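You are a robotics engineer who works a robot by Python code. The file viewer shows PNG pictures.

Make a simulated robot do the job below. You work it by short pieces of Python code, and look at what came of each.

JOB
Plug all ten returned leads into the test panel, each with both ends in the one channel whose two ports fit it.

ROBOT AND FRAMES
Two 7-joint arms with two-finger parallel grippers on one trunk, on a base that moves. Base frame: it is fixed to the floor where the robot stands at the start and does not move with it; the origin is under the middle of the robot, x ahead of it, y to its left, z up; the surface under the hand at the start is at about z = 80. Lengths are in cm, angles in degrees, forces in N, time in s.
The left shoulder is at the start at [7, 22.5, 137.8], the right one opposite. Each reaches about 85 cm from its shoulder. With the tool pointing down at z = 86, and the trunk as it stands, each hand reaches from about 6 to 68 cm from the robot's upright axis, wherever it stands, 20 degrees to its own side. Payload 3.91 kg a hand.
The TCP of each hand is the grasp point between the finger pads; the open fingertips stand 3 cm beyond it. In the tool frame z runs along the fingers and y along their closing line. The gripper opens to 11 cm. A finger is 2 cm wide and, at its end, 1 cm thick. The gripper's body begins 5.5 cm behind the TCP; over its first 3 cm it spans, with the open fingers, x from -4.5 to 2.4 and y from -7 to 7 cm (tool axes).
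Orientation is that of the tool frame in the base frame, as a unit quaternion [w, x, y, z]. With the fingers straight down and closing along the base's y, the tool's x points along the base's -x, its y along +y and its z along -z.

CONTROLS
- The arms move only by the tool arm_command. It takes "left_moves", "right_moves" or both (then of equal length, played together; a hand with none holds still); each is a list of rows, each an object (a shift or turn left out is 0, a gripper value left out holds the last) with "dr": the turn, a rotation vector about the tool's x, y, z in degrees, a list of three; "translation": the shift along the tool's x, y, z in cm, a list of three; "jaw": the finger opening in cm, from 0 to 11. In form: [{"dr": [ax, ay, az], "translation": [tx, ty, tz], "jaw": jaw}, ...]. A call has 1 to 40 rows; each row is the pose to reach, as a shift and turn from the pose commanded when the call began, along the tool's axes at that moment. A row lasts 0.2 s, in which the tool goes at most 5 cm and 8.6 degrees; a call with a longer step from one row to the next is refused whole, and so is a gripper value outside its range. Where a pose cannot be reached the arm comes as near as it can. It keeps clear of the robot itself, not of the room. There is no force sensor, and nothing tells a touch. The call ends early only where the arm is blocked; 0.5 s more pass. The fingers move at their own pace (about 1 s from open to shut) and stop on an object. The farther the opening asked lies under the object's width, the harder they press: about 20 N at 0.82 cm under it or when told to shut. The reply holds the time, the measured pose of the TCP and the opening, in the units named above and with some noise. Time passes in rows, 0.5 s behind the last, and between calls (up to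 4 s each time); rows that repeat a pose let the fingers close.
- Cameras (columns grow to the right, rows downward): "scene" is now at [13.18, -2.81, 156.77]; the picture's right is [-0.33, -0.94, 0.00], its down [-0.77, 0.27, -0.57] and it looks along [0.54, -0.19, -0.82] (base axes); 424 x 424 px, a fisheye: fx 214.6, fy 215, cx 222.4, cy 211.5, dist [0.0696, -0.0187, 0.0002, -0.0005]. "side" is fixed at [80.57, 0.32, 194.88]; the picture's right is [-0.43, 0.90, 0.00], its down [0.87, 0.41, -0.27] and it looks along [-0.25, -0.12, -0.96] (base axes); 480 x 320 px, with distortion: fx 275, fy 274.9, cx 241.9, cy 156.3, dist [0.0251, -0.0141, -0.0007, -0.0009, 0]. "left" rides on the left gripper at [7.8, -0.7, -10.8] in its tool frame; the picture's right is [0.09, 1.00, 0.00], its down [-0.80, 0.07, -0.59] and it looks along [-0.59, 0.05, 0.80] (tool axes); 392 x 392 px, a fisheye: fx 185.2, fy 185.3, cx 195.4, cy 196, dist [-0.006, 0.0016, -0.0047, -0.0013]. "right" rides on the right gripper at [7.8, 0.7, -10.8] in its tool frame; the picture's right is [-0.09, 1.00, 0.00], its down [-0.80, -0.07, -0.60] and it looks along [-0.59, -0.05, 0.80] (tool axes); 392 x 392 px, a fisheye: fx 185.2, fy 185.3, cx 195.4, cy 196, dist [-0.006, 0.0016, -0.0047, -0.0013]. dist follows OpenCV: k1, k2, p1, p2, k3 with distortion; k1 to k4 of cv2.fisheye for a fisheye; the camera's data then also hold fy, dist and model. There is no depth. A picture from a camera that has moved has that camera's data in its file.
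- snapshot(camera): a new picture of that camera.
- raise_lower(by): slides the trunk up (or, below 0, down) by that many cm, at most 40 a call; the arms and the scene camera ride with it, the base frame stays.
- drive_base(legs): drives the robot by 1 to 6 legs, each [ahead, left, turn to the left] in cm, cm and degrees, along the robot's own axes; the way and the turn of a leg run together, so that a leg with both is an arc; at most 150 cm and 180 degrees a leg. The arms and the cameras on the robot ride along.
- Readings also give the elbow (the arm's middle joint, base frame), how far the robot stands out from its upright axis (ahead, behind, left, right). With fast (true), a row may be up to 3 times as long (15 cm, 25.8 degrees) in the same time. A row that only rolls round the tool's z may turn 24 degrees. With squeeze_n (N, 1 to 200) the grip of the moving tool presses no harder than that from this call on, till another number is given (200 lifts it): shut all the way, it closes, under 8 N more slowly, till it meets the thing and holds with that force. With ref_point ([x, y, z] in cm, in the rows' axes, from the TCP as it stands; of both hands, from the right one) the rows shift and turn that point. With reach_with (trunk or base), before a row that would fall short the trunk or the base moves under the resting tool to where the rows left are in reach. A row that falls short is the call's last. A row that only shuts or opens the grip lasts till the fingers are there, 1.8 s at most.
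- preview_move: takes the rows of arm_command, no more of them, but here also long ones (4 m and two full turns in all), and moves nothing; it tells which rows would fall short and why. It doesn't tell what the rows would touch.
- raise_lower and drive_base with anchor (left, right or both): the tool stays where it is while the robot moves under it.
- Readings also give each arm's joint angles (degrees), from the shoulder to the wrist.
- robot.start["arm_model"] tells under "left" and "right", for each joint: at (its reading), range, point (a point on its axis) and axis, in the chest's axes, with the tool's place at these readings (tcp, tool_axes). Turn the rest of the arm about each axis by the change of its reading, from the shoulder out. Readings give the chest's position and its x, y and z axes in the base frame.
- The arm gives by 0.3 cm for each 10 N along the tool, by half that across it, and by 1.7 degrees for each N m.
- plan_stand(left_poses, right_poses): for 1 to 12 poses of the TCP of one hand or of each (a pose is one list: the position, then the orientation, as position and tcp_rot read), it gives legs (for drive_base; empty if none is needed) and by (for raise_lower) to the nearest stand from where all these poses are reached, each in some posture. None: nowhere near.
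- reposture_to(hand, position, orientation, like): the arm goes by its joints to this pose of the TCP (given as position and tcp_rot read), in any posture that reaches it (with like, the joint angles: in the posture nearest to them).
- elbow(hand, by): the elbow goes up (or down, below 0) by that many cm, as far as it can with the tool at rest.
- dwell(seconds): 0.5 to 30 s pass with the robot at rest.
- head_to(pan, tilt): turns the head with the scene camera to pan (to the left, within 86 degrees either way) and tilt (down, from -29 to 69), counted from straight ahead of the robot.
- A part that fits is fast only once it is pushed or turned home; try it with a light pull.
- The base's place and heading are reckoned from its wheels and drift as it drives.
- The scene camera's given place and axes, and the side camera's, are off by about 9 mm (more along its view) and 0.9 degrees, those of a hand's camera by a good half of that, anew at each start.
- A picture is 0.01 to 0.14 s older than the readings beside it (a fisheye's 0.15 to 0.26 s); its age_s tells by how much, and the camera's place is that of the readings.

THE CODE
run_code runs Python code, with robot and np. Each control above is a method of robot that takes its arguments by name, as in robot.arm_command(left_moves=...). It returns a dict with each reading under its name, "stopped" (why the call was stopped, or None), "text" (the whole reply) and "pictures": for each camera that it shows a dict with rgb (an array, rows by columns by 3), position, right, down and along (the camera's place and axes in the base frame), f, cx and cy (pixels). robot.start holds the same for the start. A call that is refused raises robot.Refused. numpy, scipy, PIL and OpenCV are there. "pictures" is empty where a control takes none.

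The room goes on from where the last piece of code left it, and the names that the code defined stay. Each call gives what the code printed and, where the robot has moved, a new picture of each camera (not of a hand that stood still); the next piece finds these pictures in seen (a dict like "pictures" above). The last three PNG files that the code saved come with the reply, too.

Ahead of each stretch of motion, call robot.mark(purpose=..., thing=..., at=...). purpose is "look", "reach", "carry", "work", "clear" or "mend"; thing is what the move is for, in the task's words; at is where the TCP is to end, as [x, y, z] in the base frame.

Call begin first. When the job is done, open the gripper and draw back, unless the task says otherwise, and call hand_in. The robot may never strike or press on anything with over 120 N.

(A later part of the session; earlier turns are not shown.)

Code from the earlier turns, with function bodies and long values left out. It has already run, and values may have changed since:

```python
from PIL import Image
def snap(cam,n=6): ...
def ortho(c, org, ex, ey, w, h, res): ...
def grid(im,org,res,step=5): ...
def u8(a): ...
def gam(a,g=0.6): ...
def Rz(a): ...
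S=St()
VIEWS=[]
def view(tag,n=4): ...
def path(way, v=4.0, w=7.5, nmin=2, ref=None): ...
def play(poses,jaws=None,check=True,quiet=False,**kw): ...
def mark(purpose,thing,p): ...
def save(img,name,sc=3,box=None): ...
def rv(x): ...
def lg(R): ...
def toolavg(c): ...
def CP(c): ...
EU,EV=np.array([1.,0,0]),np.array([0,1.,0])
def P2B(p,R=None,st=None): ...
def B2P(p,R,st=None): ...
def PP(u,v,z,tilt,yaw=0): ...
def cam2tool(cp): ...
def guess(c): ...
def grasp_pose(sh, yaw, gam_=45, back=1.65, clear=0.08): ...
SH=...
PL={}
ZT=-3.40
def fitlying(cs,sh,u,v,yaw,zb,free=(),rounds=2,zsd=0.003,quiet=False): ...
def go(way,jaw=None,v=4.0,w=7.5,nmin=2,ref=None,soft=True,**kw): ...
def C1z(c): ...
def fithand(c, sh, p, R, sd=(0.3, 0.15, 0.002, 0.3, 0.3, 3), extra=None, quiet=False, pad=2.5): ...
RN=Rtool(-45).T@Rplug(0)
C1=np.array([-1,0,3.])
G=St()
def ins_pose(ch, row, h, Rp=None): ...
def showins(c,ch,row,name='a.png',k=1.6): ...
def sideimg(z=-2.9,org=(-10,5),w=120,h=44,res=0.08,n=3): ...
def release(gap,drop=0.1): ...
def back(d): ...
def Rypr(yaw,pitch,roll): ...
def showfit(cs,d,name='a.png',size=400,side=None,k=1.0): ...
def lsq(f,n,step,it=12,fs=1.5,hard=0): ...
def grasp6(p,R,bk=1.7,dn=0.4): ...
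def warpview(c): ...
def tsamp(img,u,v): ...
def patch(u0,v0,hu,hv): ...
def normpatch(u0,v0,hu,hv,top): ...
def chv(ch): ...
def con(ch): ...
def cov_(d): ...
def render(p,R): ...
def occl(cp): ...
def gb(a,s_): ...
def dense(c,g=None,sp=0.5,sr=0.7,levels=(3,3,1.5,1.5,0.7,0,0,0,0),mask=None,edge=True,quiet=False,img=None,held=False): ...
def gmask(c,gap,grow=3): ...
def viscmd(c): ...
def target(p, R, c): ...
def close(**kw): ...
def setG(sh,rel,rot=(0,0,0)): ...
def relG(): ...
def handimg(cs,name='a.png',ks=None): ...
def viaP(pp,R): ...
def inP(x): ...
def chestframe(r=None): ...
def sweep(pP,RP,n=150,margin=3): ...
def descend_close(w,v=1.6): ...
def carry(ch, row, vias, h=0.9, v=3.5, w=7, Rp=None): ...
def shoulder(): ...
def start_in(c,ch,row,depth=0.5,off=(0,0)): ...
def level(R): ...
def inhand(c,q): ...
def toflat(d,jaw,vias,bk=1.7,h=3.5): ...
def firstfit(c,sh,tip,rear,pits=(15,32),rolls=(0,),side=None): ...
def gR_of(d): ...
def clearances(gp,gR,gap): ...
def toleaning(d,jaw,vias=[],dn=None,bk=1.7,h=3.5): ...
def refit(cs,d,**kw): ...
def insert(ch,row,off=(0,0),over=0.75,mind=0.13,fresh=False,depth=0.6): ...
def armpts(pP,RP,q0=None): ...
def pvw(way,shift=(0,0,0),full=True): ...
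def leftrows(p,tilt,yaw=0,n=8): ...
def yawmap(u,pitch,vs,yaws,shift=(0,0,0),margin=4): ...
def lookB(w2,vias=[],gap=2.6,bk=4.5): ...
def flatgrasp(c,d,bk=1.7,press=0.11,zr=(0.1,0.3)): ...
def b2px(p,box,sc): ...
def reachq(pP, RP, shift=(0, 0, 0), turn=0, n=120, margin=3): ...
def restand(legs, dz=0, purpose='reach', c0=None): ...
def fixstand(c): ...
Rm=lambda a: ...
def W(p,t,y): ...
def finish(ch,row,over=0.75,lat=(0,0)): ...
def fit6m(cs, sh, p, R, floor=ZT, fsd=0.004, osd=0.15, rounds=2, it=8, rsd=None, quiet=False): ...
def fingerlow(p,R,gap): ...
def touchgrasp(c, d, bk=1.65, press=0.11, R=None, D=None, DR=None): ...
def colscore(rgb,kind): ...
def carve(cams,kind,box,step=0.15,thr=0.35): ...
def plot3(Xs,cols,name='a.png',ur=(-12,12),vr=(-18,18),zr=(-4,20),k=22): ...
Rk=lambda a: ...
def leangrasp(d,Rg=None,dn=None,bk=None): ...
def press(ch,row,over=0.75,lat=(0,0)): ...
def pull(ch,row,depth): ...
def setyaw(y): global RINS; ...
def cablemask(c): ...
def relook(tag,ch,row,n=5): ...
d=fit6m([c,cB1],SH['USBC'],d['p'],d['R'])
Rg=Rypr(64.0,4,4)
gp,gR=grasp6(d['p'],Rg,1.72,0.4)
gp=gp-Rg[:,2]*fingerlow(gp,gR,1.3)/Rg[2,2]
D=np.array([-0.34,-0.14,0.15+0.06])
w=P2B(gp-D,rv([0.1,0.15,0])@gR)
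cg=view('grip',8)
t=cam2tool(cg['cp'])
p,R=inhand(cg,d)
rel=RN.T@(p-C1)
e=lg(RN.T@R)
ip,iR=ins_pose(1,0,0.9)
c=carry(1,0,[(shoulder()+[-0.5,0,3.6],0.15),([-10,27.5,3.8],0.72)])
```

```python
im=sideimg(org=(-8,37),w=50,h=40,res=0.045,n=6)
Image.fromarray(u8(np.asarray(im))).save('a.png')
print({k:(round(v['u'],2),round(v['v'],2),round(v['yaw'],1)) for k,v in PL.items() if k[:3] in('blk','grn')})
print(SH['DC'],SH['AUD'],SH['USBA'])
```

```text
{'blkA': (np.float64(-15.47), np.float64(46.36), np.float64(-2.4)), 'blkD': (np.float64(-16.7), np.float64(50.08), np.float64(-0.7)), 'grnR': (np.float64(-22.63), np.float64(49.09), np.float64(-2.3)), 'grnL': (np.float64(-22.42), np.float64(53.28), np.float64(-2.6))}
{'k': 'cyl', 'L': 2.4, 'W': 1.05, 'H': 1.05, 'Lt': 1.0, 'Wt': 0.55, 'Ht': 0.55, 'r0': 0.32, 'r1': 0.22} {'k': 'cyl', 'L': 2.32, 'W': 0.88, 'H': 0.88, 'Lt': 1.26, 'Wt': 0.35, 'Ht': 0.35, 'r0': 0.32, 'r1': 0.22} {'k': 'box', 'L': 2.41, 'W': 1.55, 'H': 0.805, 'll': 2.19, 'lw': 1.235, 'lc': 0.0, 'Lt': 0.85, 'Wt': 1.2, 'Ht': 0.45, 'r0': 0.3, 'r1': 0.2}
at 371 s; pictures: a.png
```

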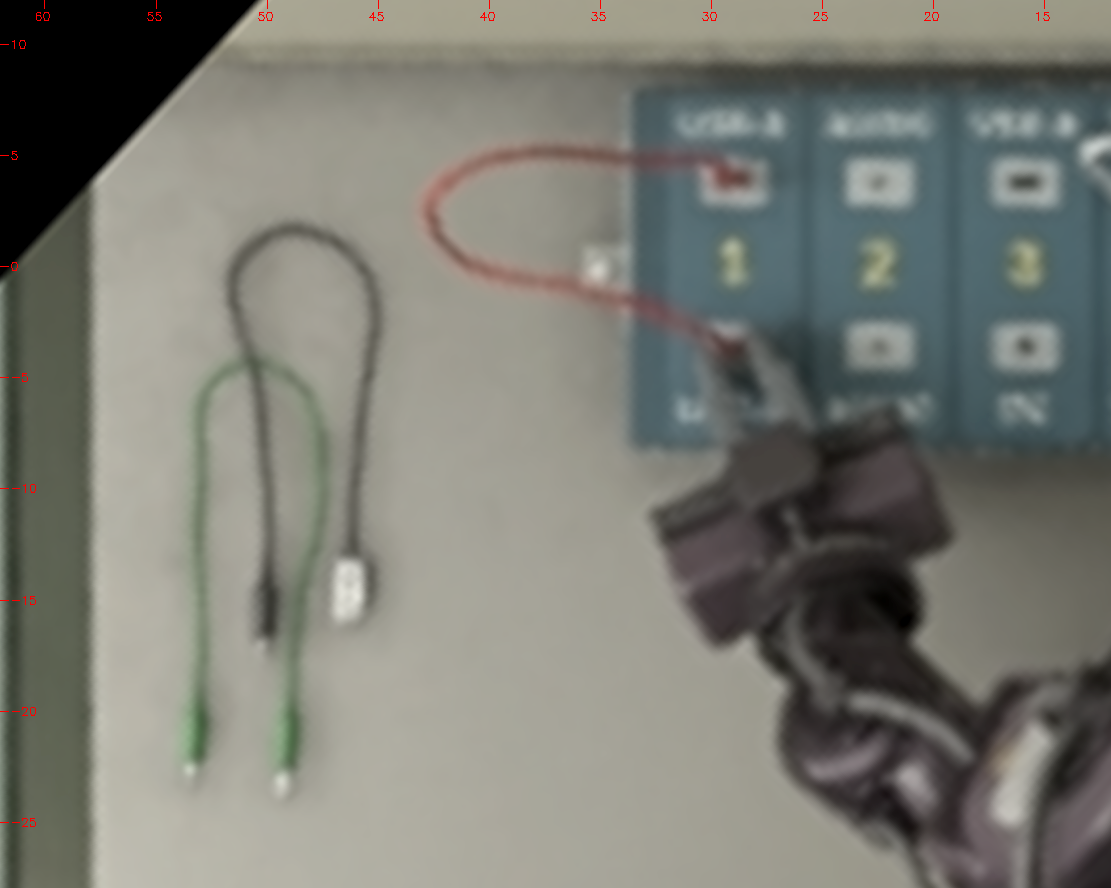

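```python
ch_=[v for v in VIEWS if v['tag']=='redhold'][-1]; dense(ch_,guess(ch_),sr=0.5)
o=[-15,48,ZT+0.22]; cp=CP(ch_)
im=grid(gam(ortho(cp,o,-EV,-EU,14,22,0.02),0.85),o,0.02); Image.fromarray(u8(np.asarray(im))).save('a.png')
dA=fitlying([ch_],SH['USBA'],-15.47,46.36,-2.4,ZT)
gp,gR=grasp_pose((dA['u'],dA['v']),dA['yaw'],back=1.7,clear=0.0); print(gp,reachq(gp,gR)); clearances(gp,gR,2.1)
```

```text
redhold px 6186 edge 0 rms 4.1 last 0.003 sd 0.053 0.09 tool [-7.86 37.9  -0.14] vis-read [-0.36  0.11  0.25] [-0.14  0.2   0.07] vis-cmd [-0.31 -0.31  0.16] [-0.24  0.12  0.01]
u -15.414 v 46.366 yaw -2.6 bottom -3.414 axis -3.011 top -2.609 {} rms 1.27 sd [0.002 0.003 0.082 0.003] 1
[-12.30287062  46.22739574  -0.57157288] (23, [58, 33, -123, 29, -61, 65, 147])
fingers over bench 0.00 body lowest 0.1 over panel 0.1 wrist [ 1. 46. 13.]
at 371 s; pictures: a.png
```

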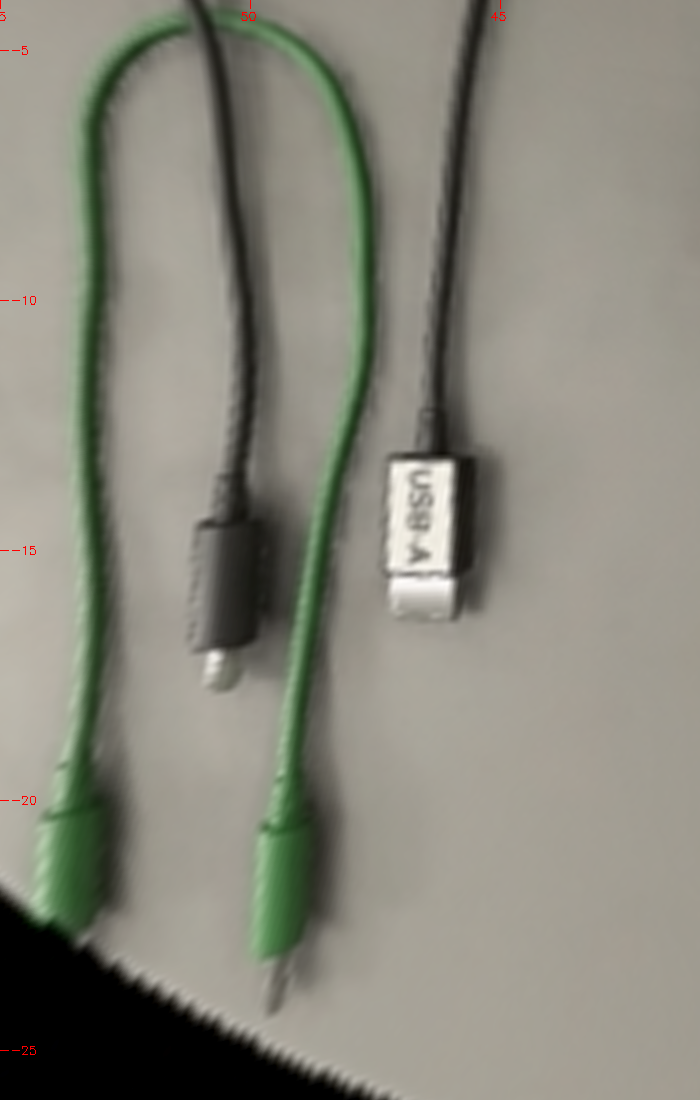

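```python
gp,gR=grasp_pose((dA['u'],dA['v']),dA['yaw'],back=1.7,clear=0.0)
S.DP=np.array([-0.27,-0.28,0.16])
wh=P2B(gp+[-1.3,0,3.3]-S.DP,gR); wy=[back(4.5),PP(-15,36,8,5,12),wh]
print(pvw(wy)); print(pvw(wy+[P2B(gp+[-1.7,0,0.1]-S.DP,gR),P2B(gp-S.DP,gR)]))
release(2.05); S.thing='black lead, USB-A plug'; mark('reach',S.thing,P2B(gp))
go([back(4.5)]+wy[1:],jaw=2.05); c=view('prepick',8); dense(c,guess(c),sr=0.25)
d2=fitlying([c],SH['USBA'],dA['u'],dA['v'],dA['yaw'],ZT); showfit([c],d2); save(gam(c['rgb'],0.8),'b.png',3)
```

```text
every row is in reach
every row is in reach
t 371.5 rows 2 tcp [71.74 34.73 86.54] meas-cmd [ 0.09 -0.37 -0.06] [0.01 0.16 0.25] gap 2.02 q [33.3, 81.4, -122.1, 99.8, 47.0, -38.1, 103.3] chest 137.91
t 375.9 rows 17 tcp [63.77 53.32 86.03] meas-cmd [-0.04 -0.26 -0.12] [-0.35  0.05  0.11] gap 2.02 q [57.9, 41.6, -105.5, 40.8, -73.8, 48.7, 141.3] chest 138.08
prepick px 2733 edge 10 rms 4.7 last 0.001 sd 0.051 0.08 tool [-13.48  46.35   2.61] vis-read [-0.13  0.1   0.17] [0.   0.05 0.03] vis-cmd [-0.15 -0.16  0.04] [-0.37  0.13  0.11]
u -15.487 v 46.238 yaw -1.7 bottom -3.402 axis -2.999 top -2.597 {} rms 0.63 sd [0.003 0.003 0.116 0.003] 1
at 376 s; pictures: scene, right, side, a.png, b.png
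```

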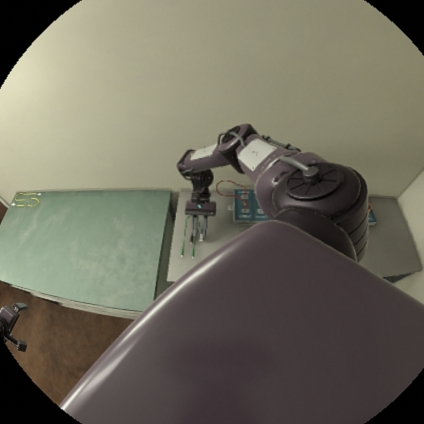

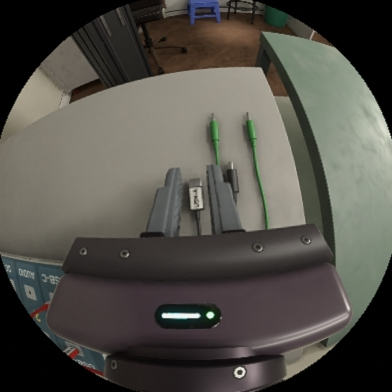

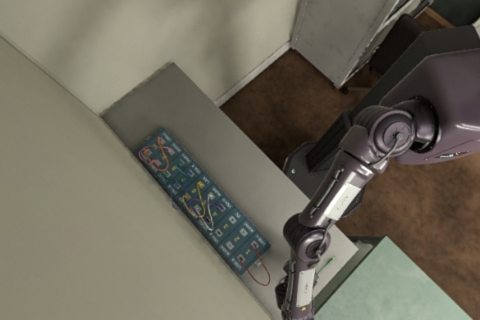

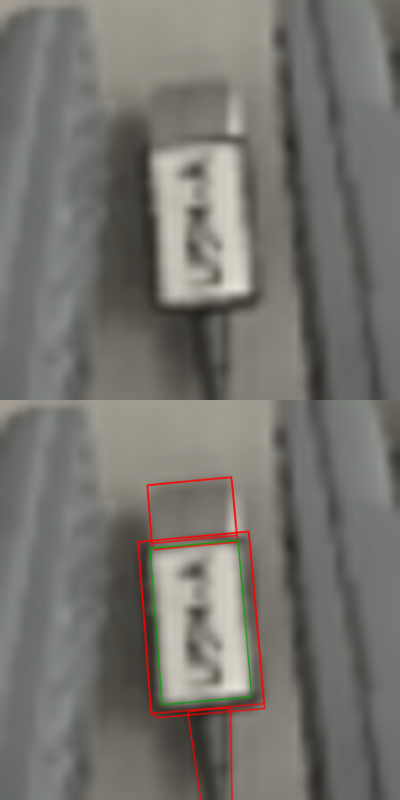

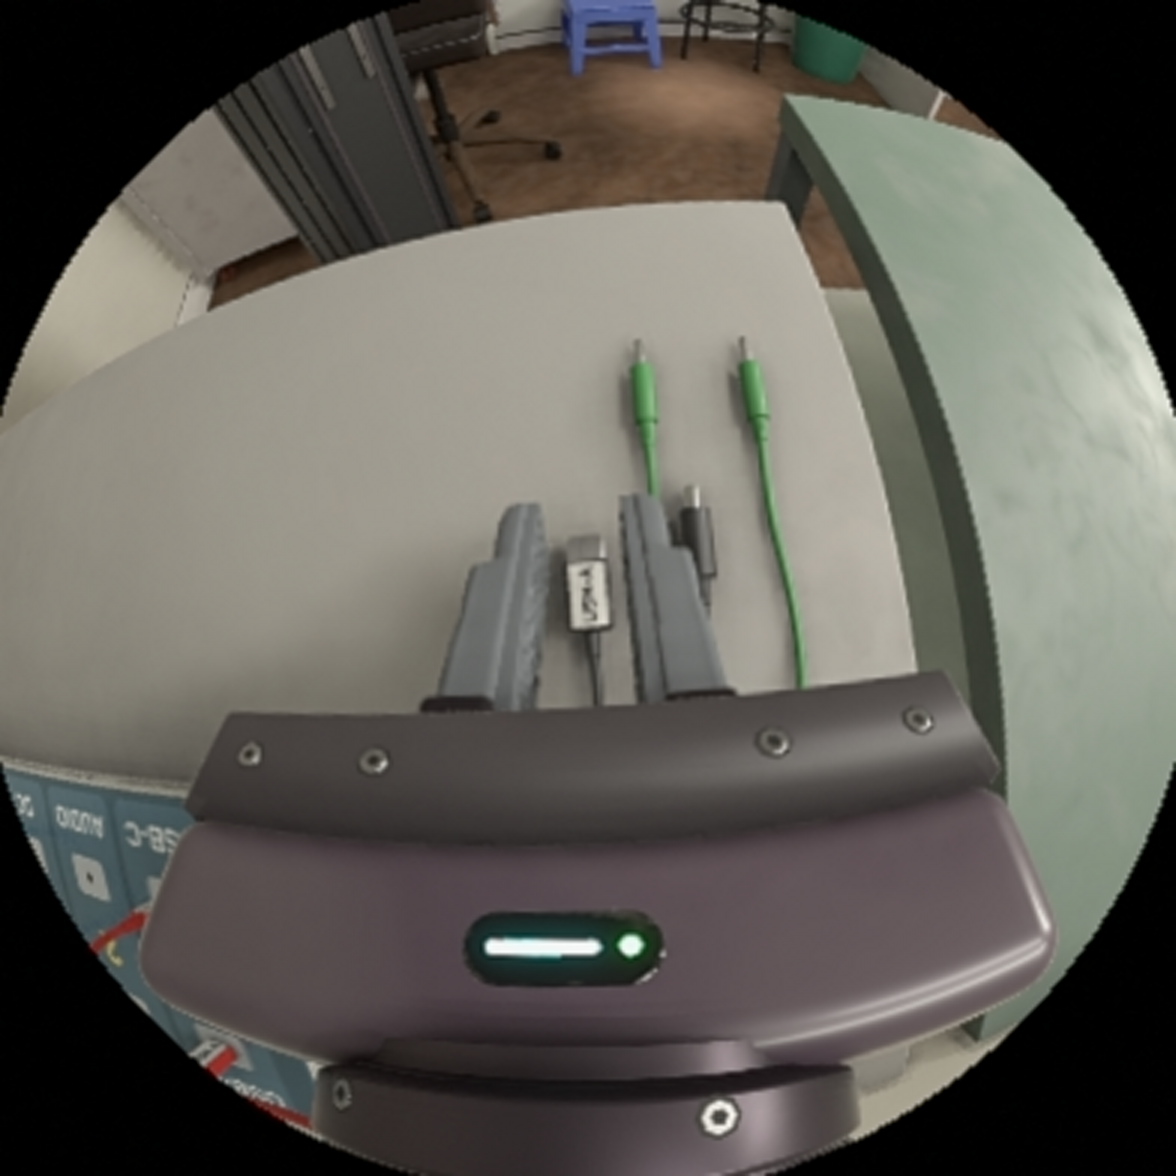

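```python
gp,gR=grasp_pose((d2['u'],d2['v']),-2.0,back=1.7,clear=0.0); D=np.array([-0.17,-0.14,0.2]); gRc=rv([0.3,-0.1,0])@gR
ax=Rz(-2.0)@[-1.,0,0]
w1=P2B(gp+1.55*ax+[0,0,0.8]-D,gRc); w2=P2B(gp+1.2*ax+[0,0,0.25]-D,gRc); w3=P2B(gp+[0,0,0.16]-D,gRc); w=P2B(gp-D,gRc)
mark('reach',S.thing,w[0])
ps=path([w1,w2,w3],v=1.0); print(len(ps)); ps=ps+[w,w]
play(ps,[None]*(len(ps)-1)+[0])
cg=view('grip',8); dense(cg,guess(cg),sr=0.2); print('C1z',C1z(cg).round(3),'tcp z read',toolavg(cg)[0][2].round(2))
setG(SH['USBA'],[1.7,0,SH['USBA']['H']/2-0.012],(0,0.3,0)); G.p,G.R=fithand(cg,G.sh,G.p,G.R,sd=(0.3,0.03,0.002,0.3,0.3,0.3)); print(relG()); handimg([cg]); save(gam(cg['rgb'],0.8),'b.png',3)
```

```text
7
t 378.4 rows 9 tcp [64.94 52.95 82.79] meas-cmd [ 0.01 -0.39 -0.02] [-0.27 -0.05 -0.22] gap 1.43 q [56.3, 31.8, -121.6, 26.3, -65.1, 64.9, 142.6] chest 137.97
grip px 2477 edge 10 rms 4.7 last 0.001 sd 0.067 0.11 tool [-12.48  45.91  -0.58] vis-read [-0.33  0.05  0.16] [-0.    0.09  0.17] vis-cmd [-0.27 -0.35  0.2 ] [-0.38  0.05 -0.  ]
C1z -0.006 tcp z read 82.85
in hand: change [-0.061  0.017 -0.001  0.651 -0.03   0.071] rms 0.58 shoulder in tool [ 0.434 -0.017  3.883]
(array([1.639, 0.017, 0.39 ]), array([0.7, 0.3, 0.1]))
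at 378 s; pictures: scene, right, side, a.png, b.png
```

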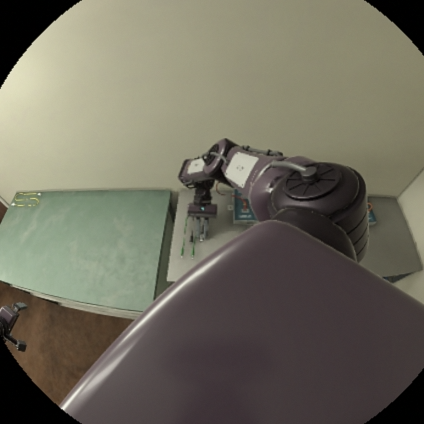

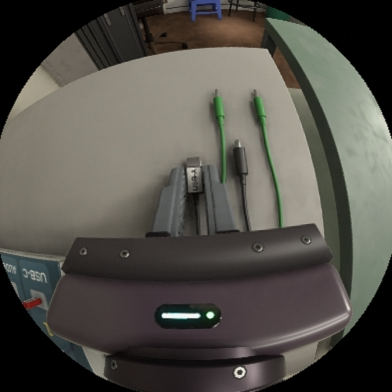

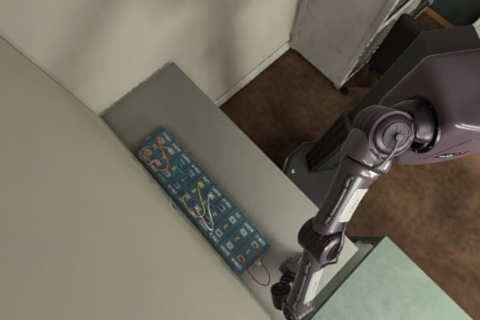

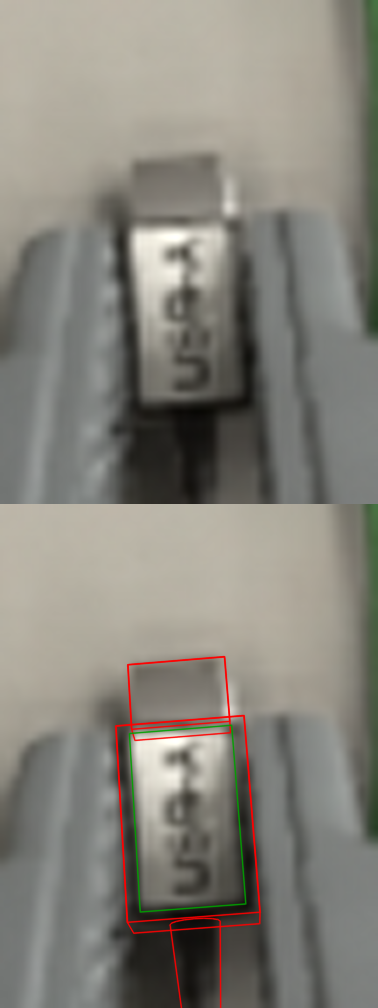

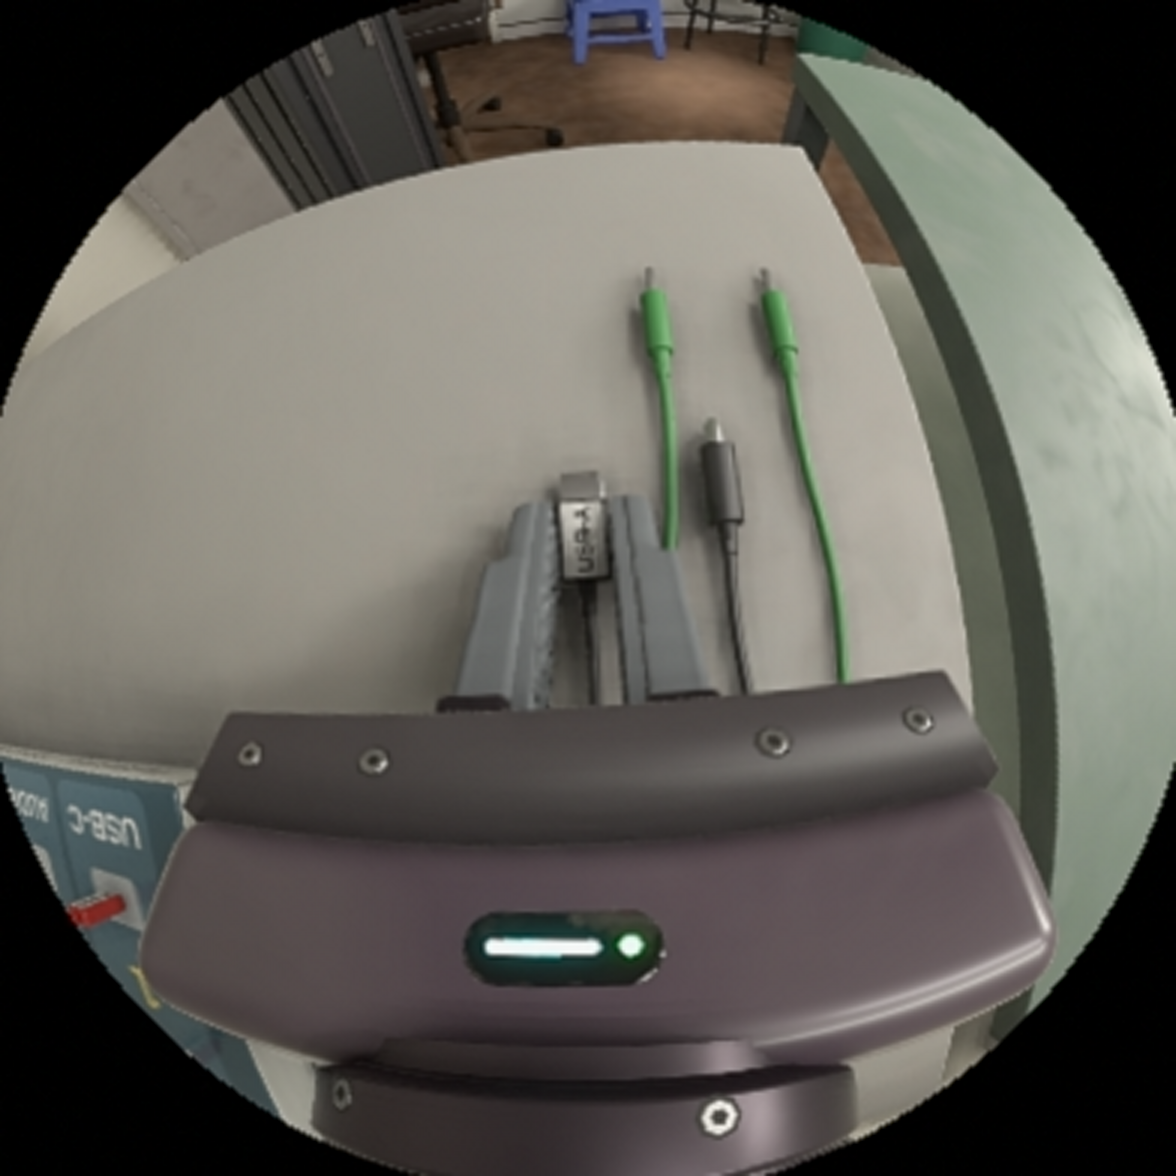

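```python
setG(SH['USBA'],[1.639,0.012,0.39],(0.3,0.3,0.05))
s0=shoulder(); print(s0)
wy=[W(s0+[-0.5,0,4],-42,0),W([-18,45.5,14],-27,14),W([-20.5,42.5,23],-12,27),W([-23.5,34,24.5],-2,30)]
print(pvw(wy)); print([reachq(*B2P(*w)) for w in wy])
ip,iR=ins_pose(3,1,0.9); print(reachq(ip,iR))
wy2=[W([-24.5,22,20],12,26),W([-21,14.5,12],30,14),W([-11,15,6],42,4),P2B(ip,iR)]
print(pvw(wy+wy2))
```

```text
[-15.25172629  46.37706425  -3.21479405]
right hand would fall short: row 10, 11, 12 (row 10: joint 3, 5 at its end (1 is at the shoulder); short by 2.4 cm and 3.0 degrees; the last pose is in reach with the tru
[(20, [66, 45, -118, 51, -62, 51, 152]), (11, [94, 65, -121, 96, -71, 25, 161]), (5, [-47, 107, 38, 126, -78, 15, 167]), None]
(38, [24, 91, -108, 96, 25, -40, 134])
right hand would fall short: row 10, 11, 12, 13, 14, 15, 16, 17, 18, 19, 20, 21, 22, 23, 24, 25 (row 10: joint 3, 5 at its end (1 is at the shoulder); short by 3.8 cm and
at 378 s; pictures: scene, side
```

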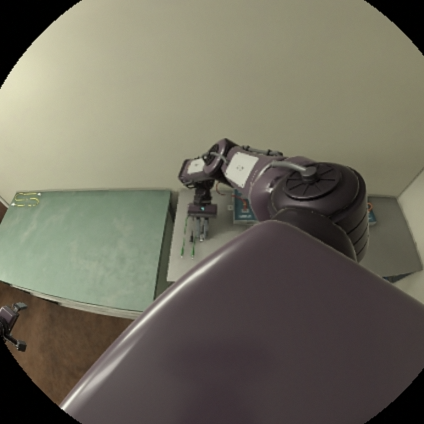

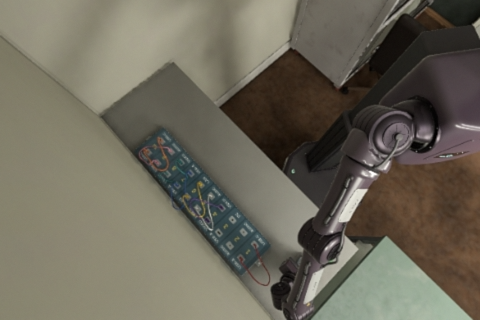

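```python
for pt in ([-18,45.5,14],[-20,43,22],[-22,34,23],[-24,22,19],[-21,14.5,12]):
    print(pt)
    for t in (-20,0,20,35,50):
        row=[]
        for y in (0,20,40,60,80):
            r=reachq(*B2P(*W(pt,t,y)),n=40); row.append('%4s'%(r[0] if r else '-'))
        print('  tilt',t,' '.join(row))
```

```text
[-18, 45.5, 14]
  tilt -20    -   10    9   10   11
  tilt 0    -    3   12   18   16
  tilt 20    -    -   11   12   14
  tilt 35   13    9    4    7   13
  tilt 50    9    9   10   10   16
[-20, 43, 22]
  tilt -20    -    5   17   16   13
  tilt 0    -    -   10   10    9
  tilt 20    -    -    -    -    -
  tilt 35    -    -    -    -    -
  tilt 50    -    -    -    -    -
[-22, 34, 23]
  tilt -20    -   10   12   10    8
  tilt 0    -    -    -    -    -
  tilt 20    -    -    -    -    -
  tilt 35    -    -    -    -    -
  tilt 50    -    -    -    -    -
[-24, 22, 19]
  tilt -20   11    9    7    3    -
  tilt 0    -    -    -    -    -
  tilt 20    -    -    -    -    -
  tilt 35    -    -    -    3    8
  tilt 50    -    -    -    3   17
[-21, 14.5, 12]
  tilt -20   26   25   21   17   13
  tilt 0   12   12   11   11   11
  tilt 20    5    9   13   17   20
  tilt 35    3    7   12   14   25
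  tilt 50    -    -    -    -    -
at 378 s; pictures: none, as the robot has not moved
```

```python
wy=[W(s0+[-0.5,0,4],-42,0),W([-18,45.5,14],-31,18),W([-20,43,22],-24,40),W([-22,34,22],-24,44)]
wy2=[W([-24,22,16.5],-20,38),W([-22,14.5,10],-2,27),W([-13,14.5,6],28,13),W([-3,16,3.8],43,2),P2B(ip,iR)]
print(pvw(wy)); print(pvw(wy+wy2)); print([reachq(*B2P(*w),n=60)[0] for w in wy+wy2])
print(len(path(wy,3.5,7,ref=G.p)),len(path(wy+wy2,3.5,7,ref=G.p)))
```

```text
right hand would fall short: row 11, 12 (row 11: joint 3, 5 at its end (1 is at the shoulder); short by 1.0 cm and 0.0 degrees; another posture of the arm reaches the las
right hand would fall short: row 11, 12, 13, 14, 15, 16, 17, 18, 19, 20, 21, 22, 23, 24, 25, 26, 27, 28 (row 11: joint 3, 5 at its end (1 is at the shoulder); short by 2.
[19, 13, 18, 16, 10, 14, 24, 36, 38]
13 30
at 378 s; pictures: scene, side
```

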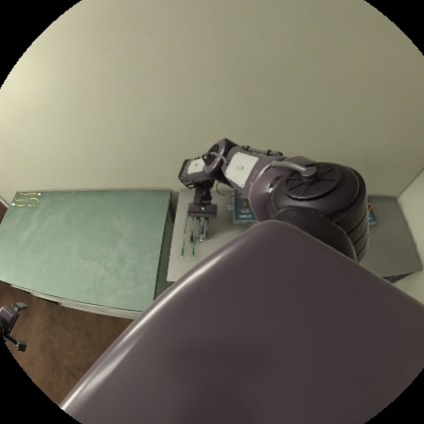

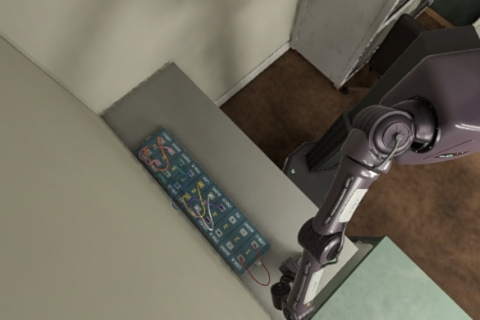

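```python
def ok(w): return 'every row' in pvw(w)
for z in (22,20,18):
  for u in (-21,-18):
    row=[]
    for t in (-32,-20,-8):
        for y in (15,35,55):
            w=[W(s0+[-0.5,0,4],-42,0),W([(u-15)/2,45.5,z*0.6],(t-42)/2,y*0.45),W([u+1,43,z],t-2,y),W([u-1,34,z],t,y),W([u-3,22,z-5],t+2,y*0.85),W([-22,14.5,9],-2,27*y/40),W([-13,14.5,6],28,13*y/40),W([-3,16,3.8],43,2),P2B(ip,iR)]
            row.append('%d/%d:%s'%(t,y,'OK' if ok(w) else ('a' if ok(w[:3]) else '--')))
    print(z,u,' '.join(row))
```

```text
22 -21 -32/15:a -32/35:a -32/55:a -20/15:a -20/35:a -20/55:a -8/15:-- -8/35:a -8/55:a
22 -18 -32/15:a -32/35:a -32/55:a -20/15:a -20/35:a -20/55:a -8/15:a -8/35:a -8/55:a
20 -21 -32/15:a -32/35:a -32/55:a -20/15:a -20/35:a -20/55:a -8/15:-- -8/35:a -8/55:a
20 -18 -32/15:a -32/35:a -32/55:a -20/15:a -20/35:a -20/55:a -8/15:a -8/35:a -8/55:a
18 -21 -32/15:a -32/35:a -32/55:a -20/15:OK -20/35:a -20/55:a -8/15:OK -8/35:OK -8/55:a
18 -18 -32/15:a -32/35:a -32/55:a -20/15:OK -20/35:a -20/55:a -8/15:OK -8/35:OK -8/55:a
at 378 s; pictures: scene, side
```

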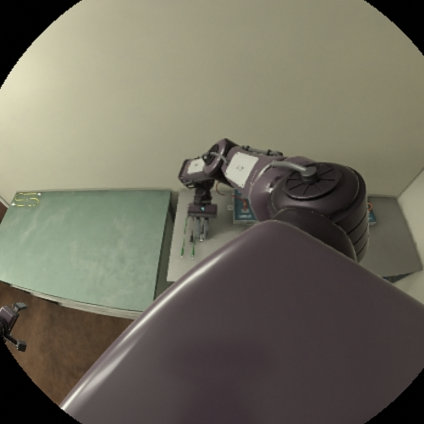

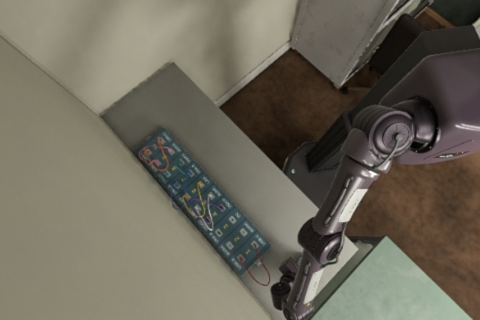

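```python
best=None
for zz in ((21.5,19),(20.5,18.5),(19.5,18),(18,18)):
    wy=[W(s0+[-0.5,0,4],-42,0),W([-18,45.5,12.5],-26,16),W([-20,43,zz[0]],-12,35),W([-22,34,zz[1]],-8,35)]
    wy2=[W([-24,22,13],-6,30),W([-22,14.5,9],0,23),W([-13,14.5,6],28,11),W([-3,16,3.8],43,2),P2B(ip,iR)]
    o=ok(wy) and ok(wy+wy2); print(zz,o)
    if o: best=zz; break
if best:
    mark('carry',S.thing,P2B(ip)); go(wy,ref=G.p,v=3.0,w=7)
    c=view('lift',4); save(gam(c['rgb'],0.8),'b.png',2)
    Image.fromarray(u8(np.asarray(sideimg(org=(-10,33),w=56,h=44,res=0.05,n=4)))).save('a.png')
```

```text
(21.5, 19) False
(20.5, 18.5) False
(19.5, 18) True
t 382.0 rows 15 tcp [ 55.61  41.54 105.31] meas-cmd [-0.23 -0.16 -0.06] [-0.08 -0.08  0.14] gap 1.43 q [90.9, 97.4, -107.5, 137.2, -82.6, -5.4, 150.4] chest 138.06
at 384 s; pictures: scene, right, side, b.png, a.png
```

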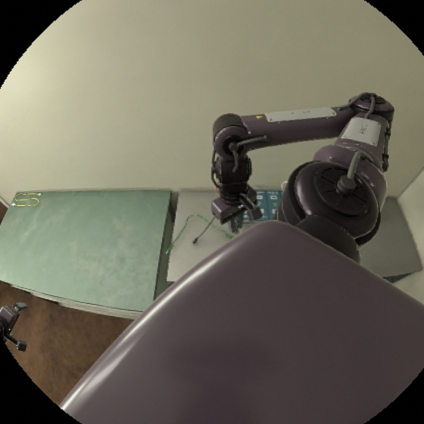

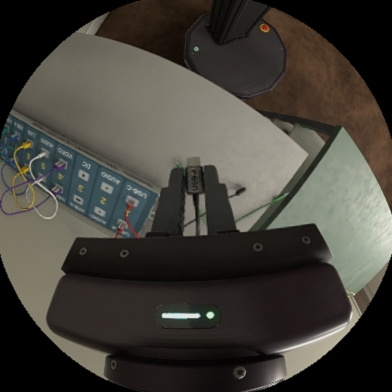

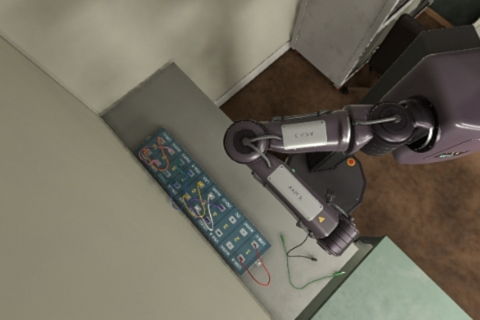

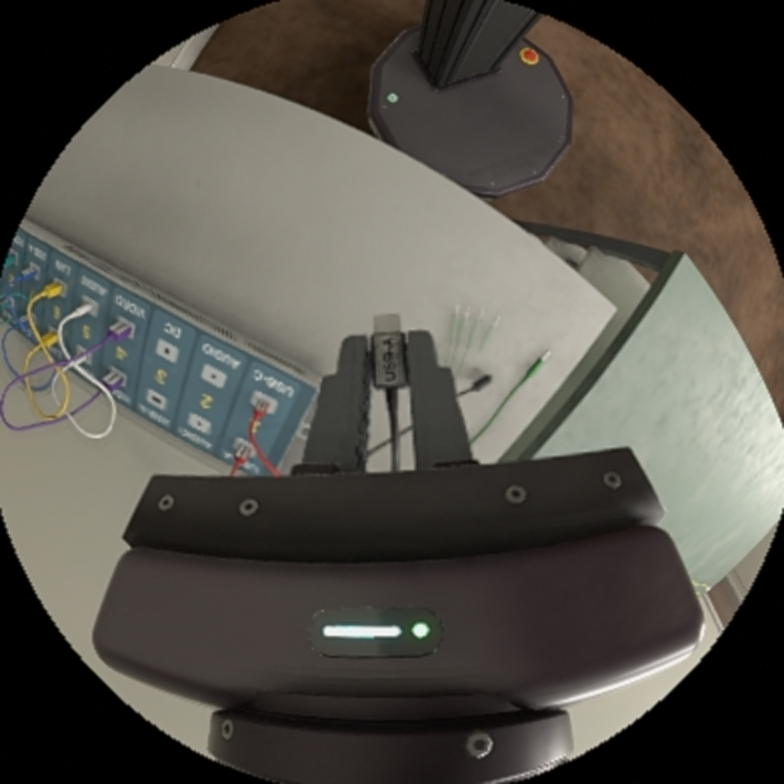

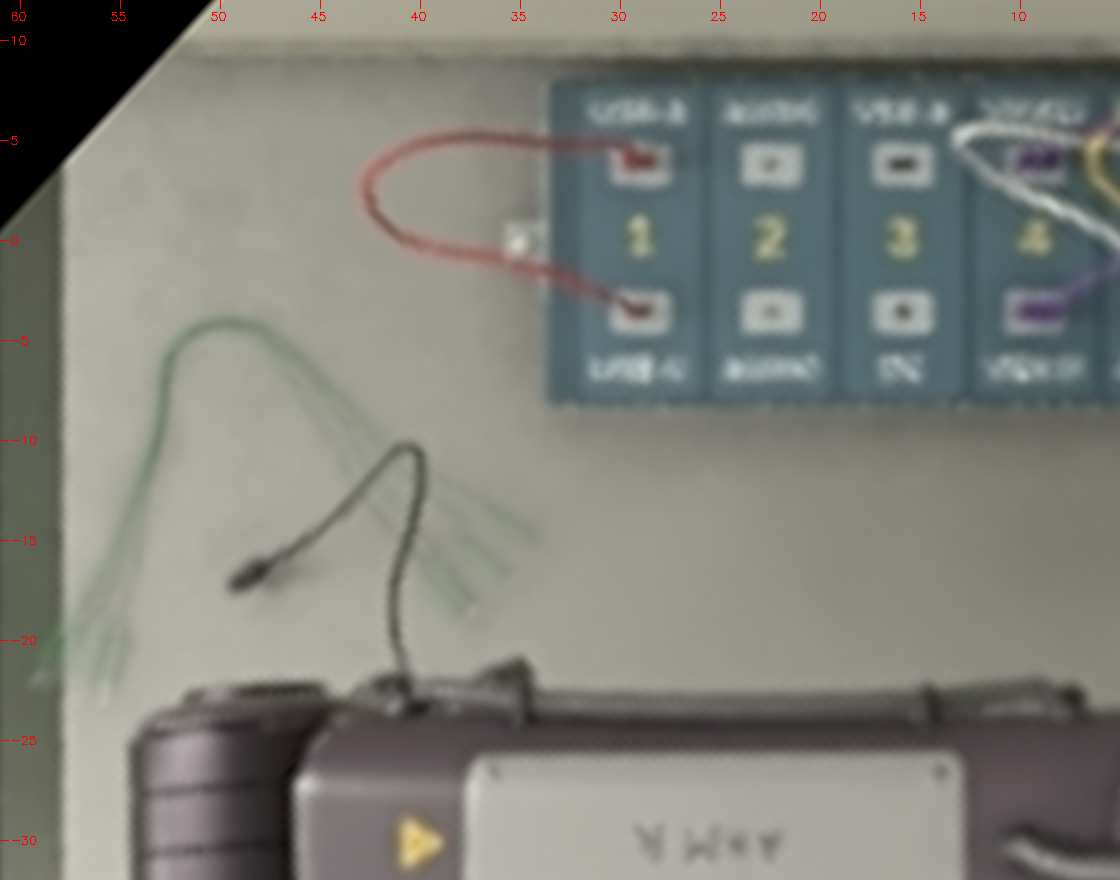

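```python
c=view('lift2',2); save(gam(c['rgb'],0.8),'b.png',2)
Image.fromarray(u8(np.asarray(sideimg(org=(-12,42),w=56,h=44,res=0.05,n=2)))).save('a.png')
s=snap('scene',2); save(gam(s['rgb'],0.8),'c.png',8,box=(140,180,270,290))
```

```text
at 391 s; pictures: b.png, a.png, c.png
```

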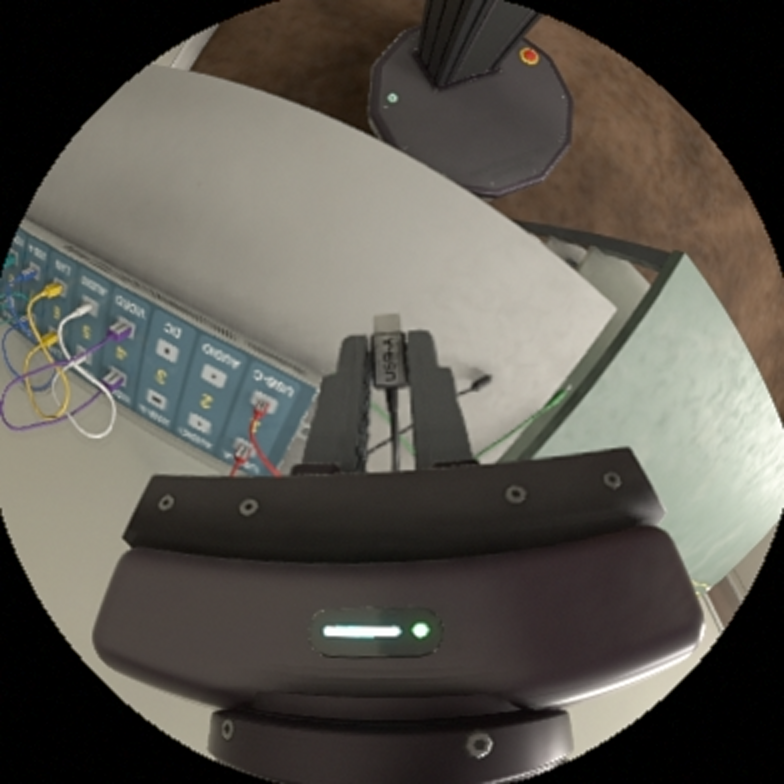

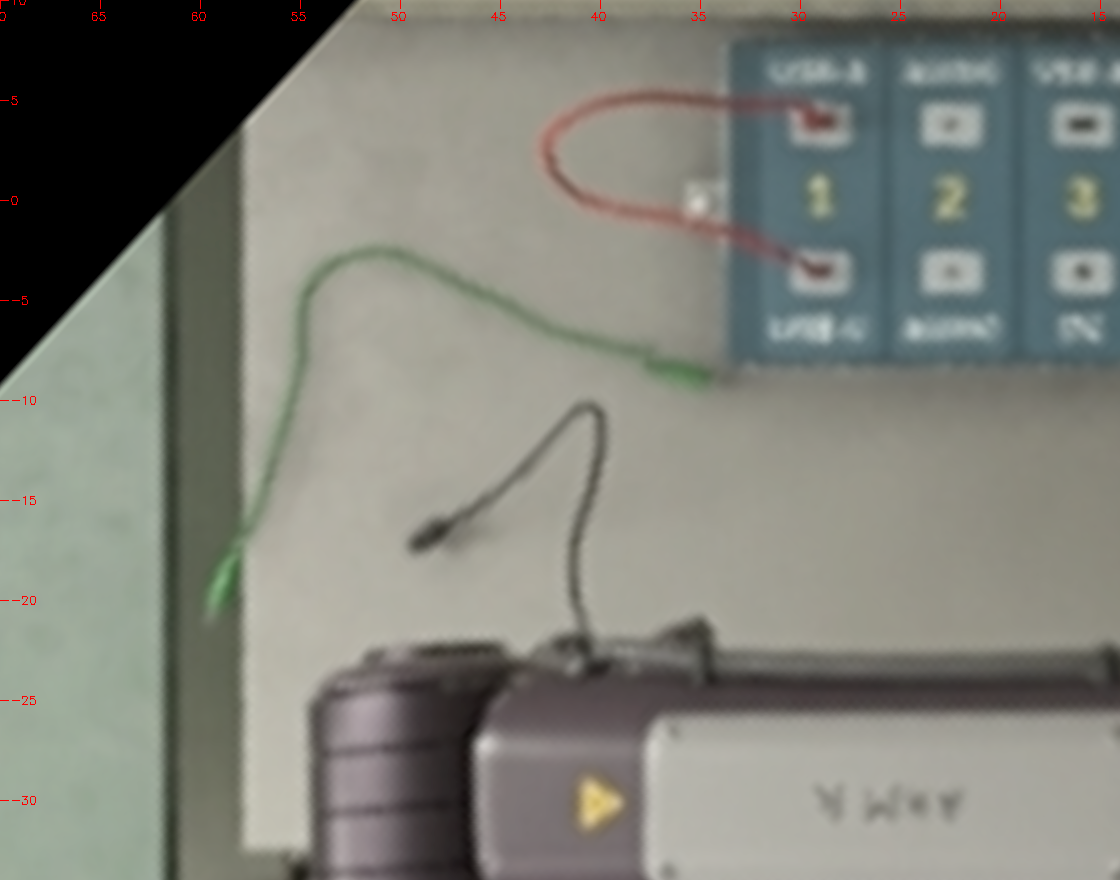

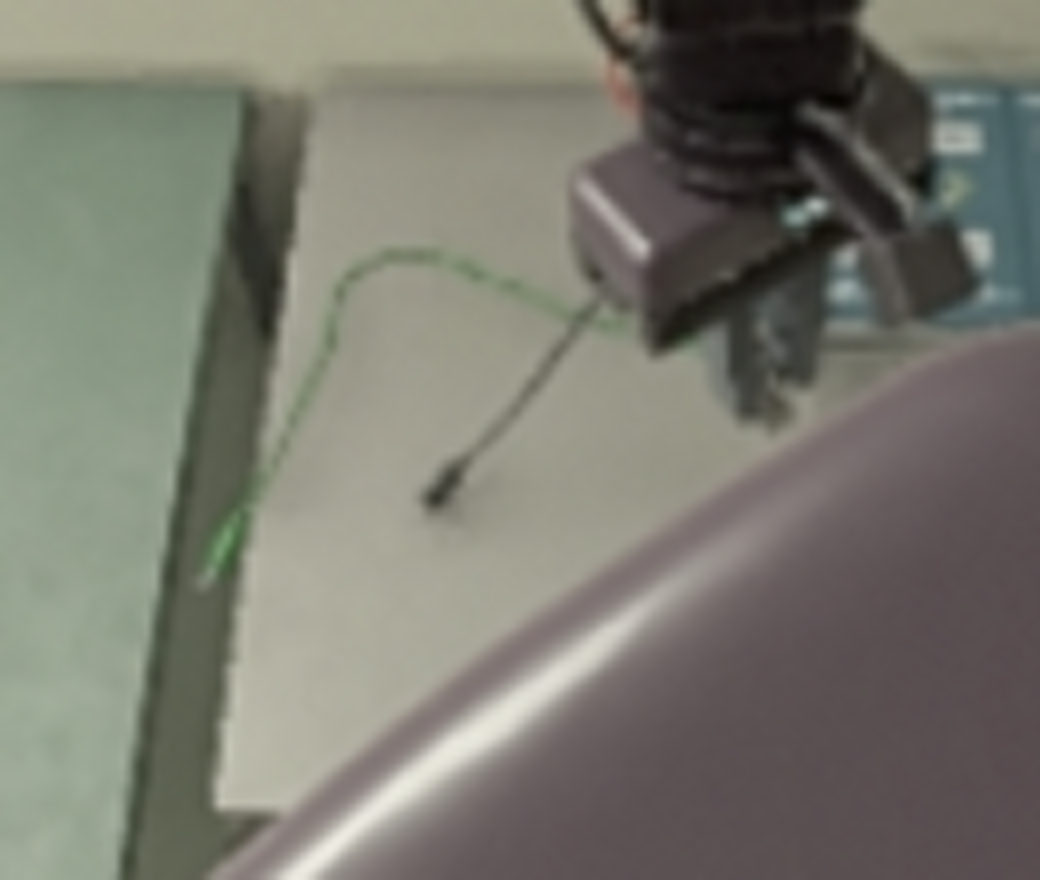

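```python
prev=S.sidepic
im=sideimg(org=(-12,46),w=36,h=30,res=0.04,n=1); now=S.sidepic
o=[-12,46,-2.9]
a=ortho(prev,o,-EV,-EU,36,30,0.04); b=ortho(now,o,-EV,-EU,36,30,0.04)
Image.fromarray(u8(np.hstack([np.asarray(im),np.clip(128+3*(b.astype(float)-a),0,255)]))).save('a.png')
```

```text
at 392 s; pictures: a.png
```

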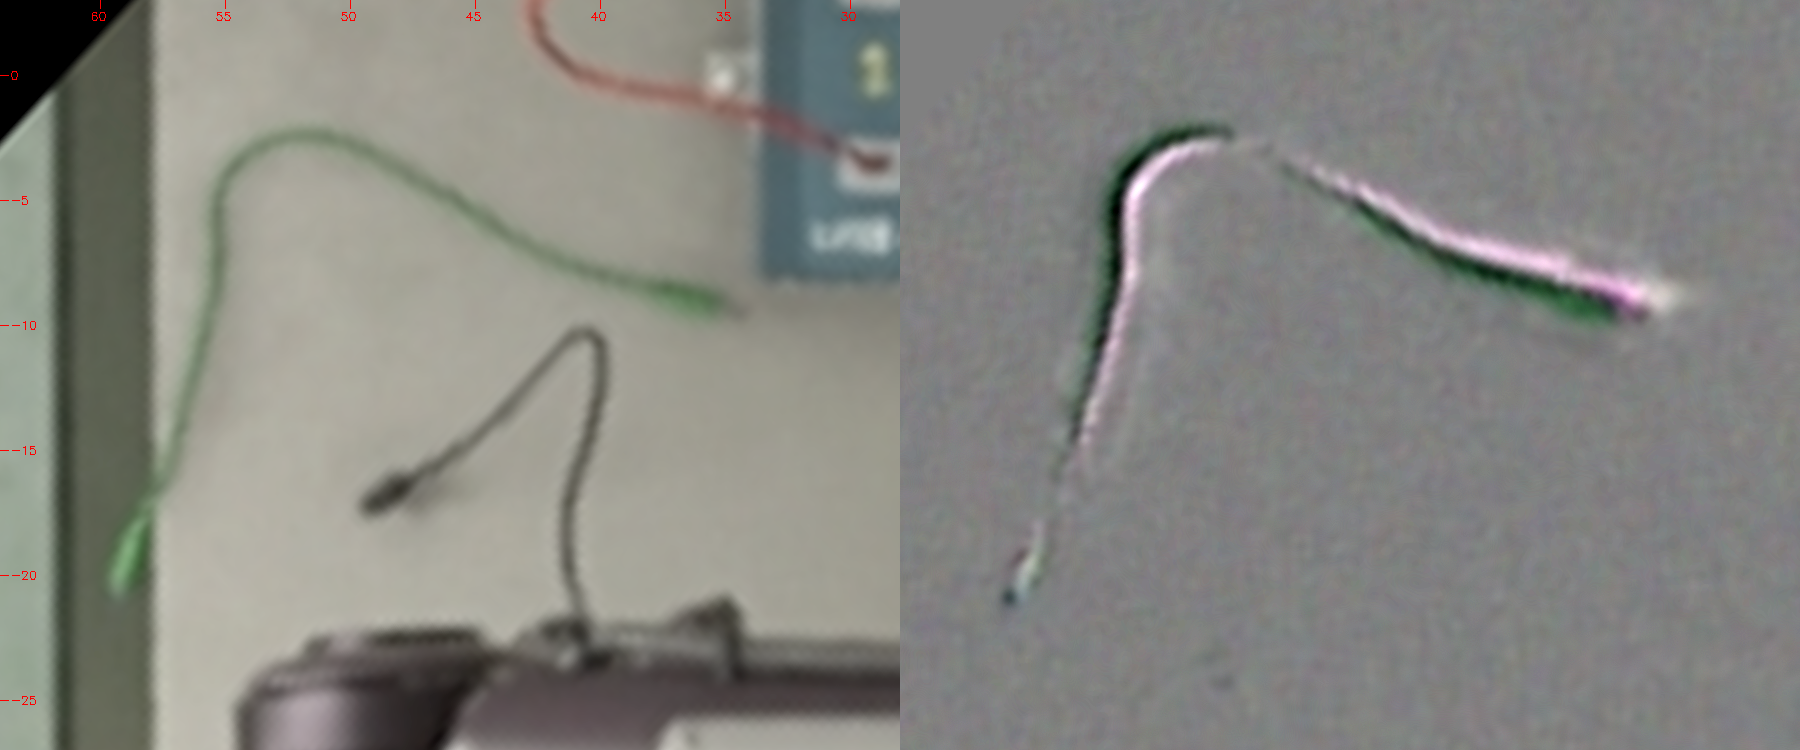

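```python
def gtrack(cp):
    res=0.05; im=ortho(cp,[-12,46,-3.15],-EV,-EU,36,30,res).astype(float); g=im[...,1]-0.5*(im[...,0]+im[...,2]); g=np.clip(g-10,0,None)
    vs=46+18-(np.arange(g.shape[1])+.5)*res; us=-12+15-(np.arange(g.shape[0])+.5)*res; out=[]
    for u in(-6,-10,-14):
        r=g[np.abs(us-u)<0.4][:,(vs>51)&(vs<59.5)].sum(0); out.append((r*vs[(vs>51)&(vs<59.5)]).sum()/(r.sum()+1e-9))
    m=(vs<38.5)&(vs>33.8); r=g[:,m]; out+=[(r.sum(1)*us).sum()/(r.sum()+1e-9),(r.sum(0)*vs[m]).sum()/(r.sum()+1e-9)]
    return np.round(out,2)
print('prev',gtrack(prev)); print('now',gtrack(now))
for k in range(3):
    r=robot.snapshot(camera='side'); cp=dict(now); cp['rgb']=r['pictures']['side']['rgb'].astype(np.float32); print(r.get('t'),gtrack(cp))
Image.fromarray(u8(np.asarray(grid(gam(ortho(cp,o,-EV,-EU,36,30,0.04),0.85),o,0.04)))).save('a.png')
```

```text
prev [55.09 55.65 56.94 -8.63 36.24]
now [55.53 55.96 57.08 -8.99 36.76]
None [55.52 55.98 56.96 -8.97 36.74]
None [55.54 55.93 57.   -8.98 36.78]
None [55.55 55.97 57.13 -9.   36.74]
at 392 s; pictures: a.png
```

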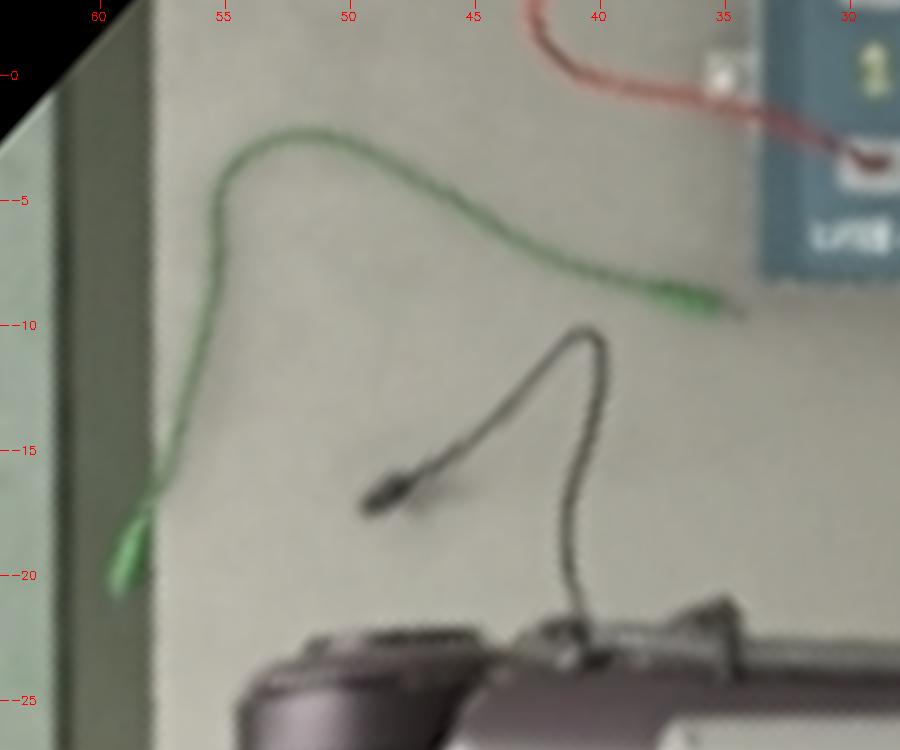

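```python
for z in (18,16,14,12):
    row=[]
    for t in (-15,-5,5):
        for y in (20,35,50):
            w=[W([-23.5,21,(z+17)/2],(t-8)/2,(y+35)/2),W([-23.5,8-(18-z)*0.6,z],t,y),W([-18,8,9],t+20,y*0.75),W([-10,13,5.5],38,y*0.3),W([-2.5,16,3.8],44,2),P2B(ip,iR)]
            row.append('%d/%d:%s'%(t,y,'OK' if ok(w) else ('a' if ok(w[:2]) else '--')))
    print(z,' '.join(row))
```

```text
18 -15/20:OK -15/35:OK -15/50:OK -5/20:OK -5/35:OK -5/50:OK 5/20:-- 5/35:-- 5/50:--
16 -15/20:OK -15/35:OK -15/50:OK -5/20:OK -5/35:OK -5/50:OK 5/20:OK 5/35:OK 5/50:OK
14 -15/20:OK -15/35:OK -15/50:OK -5/20:OK -5/35:OK -5/50:OK 5/20:OK 5/35:a 5/50:a
12 -15/20:OK -15/35:OK -15/50:OK -5/20:OK -5/35:OK -5/50:OK 5/20:OK 5/35:OK 5/50:OK
at 392 s; pictures: scene, side
```

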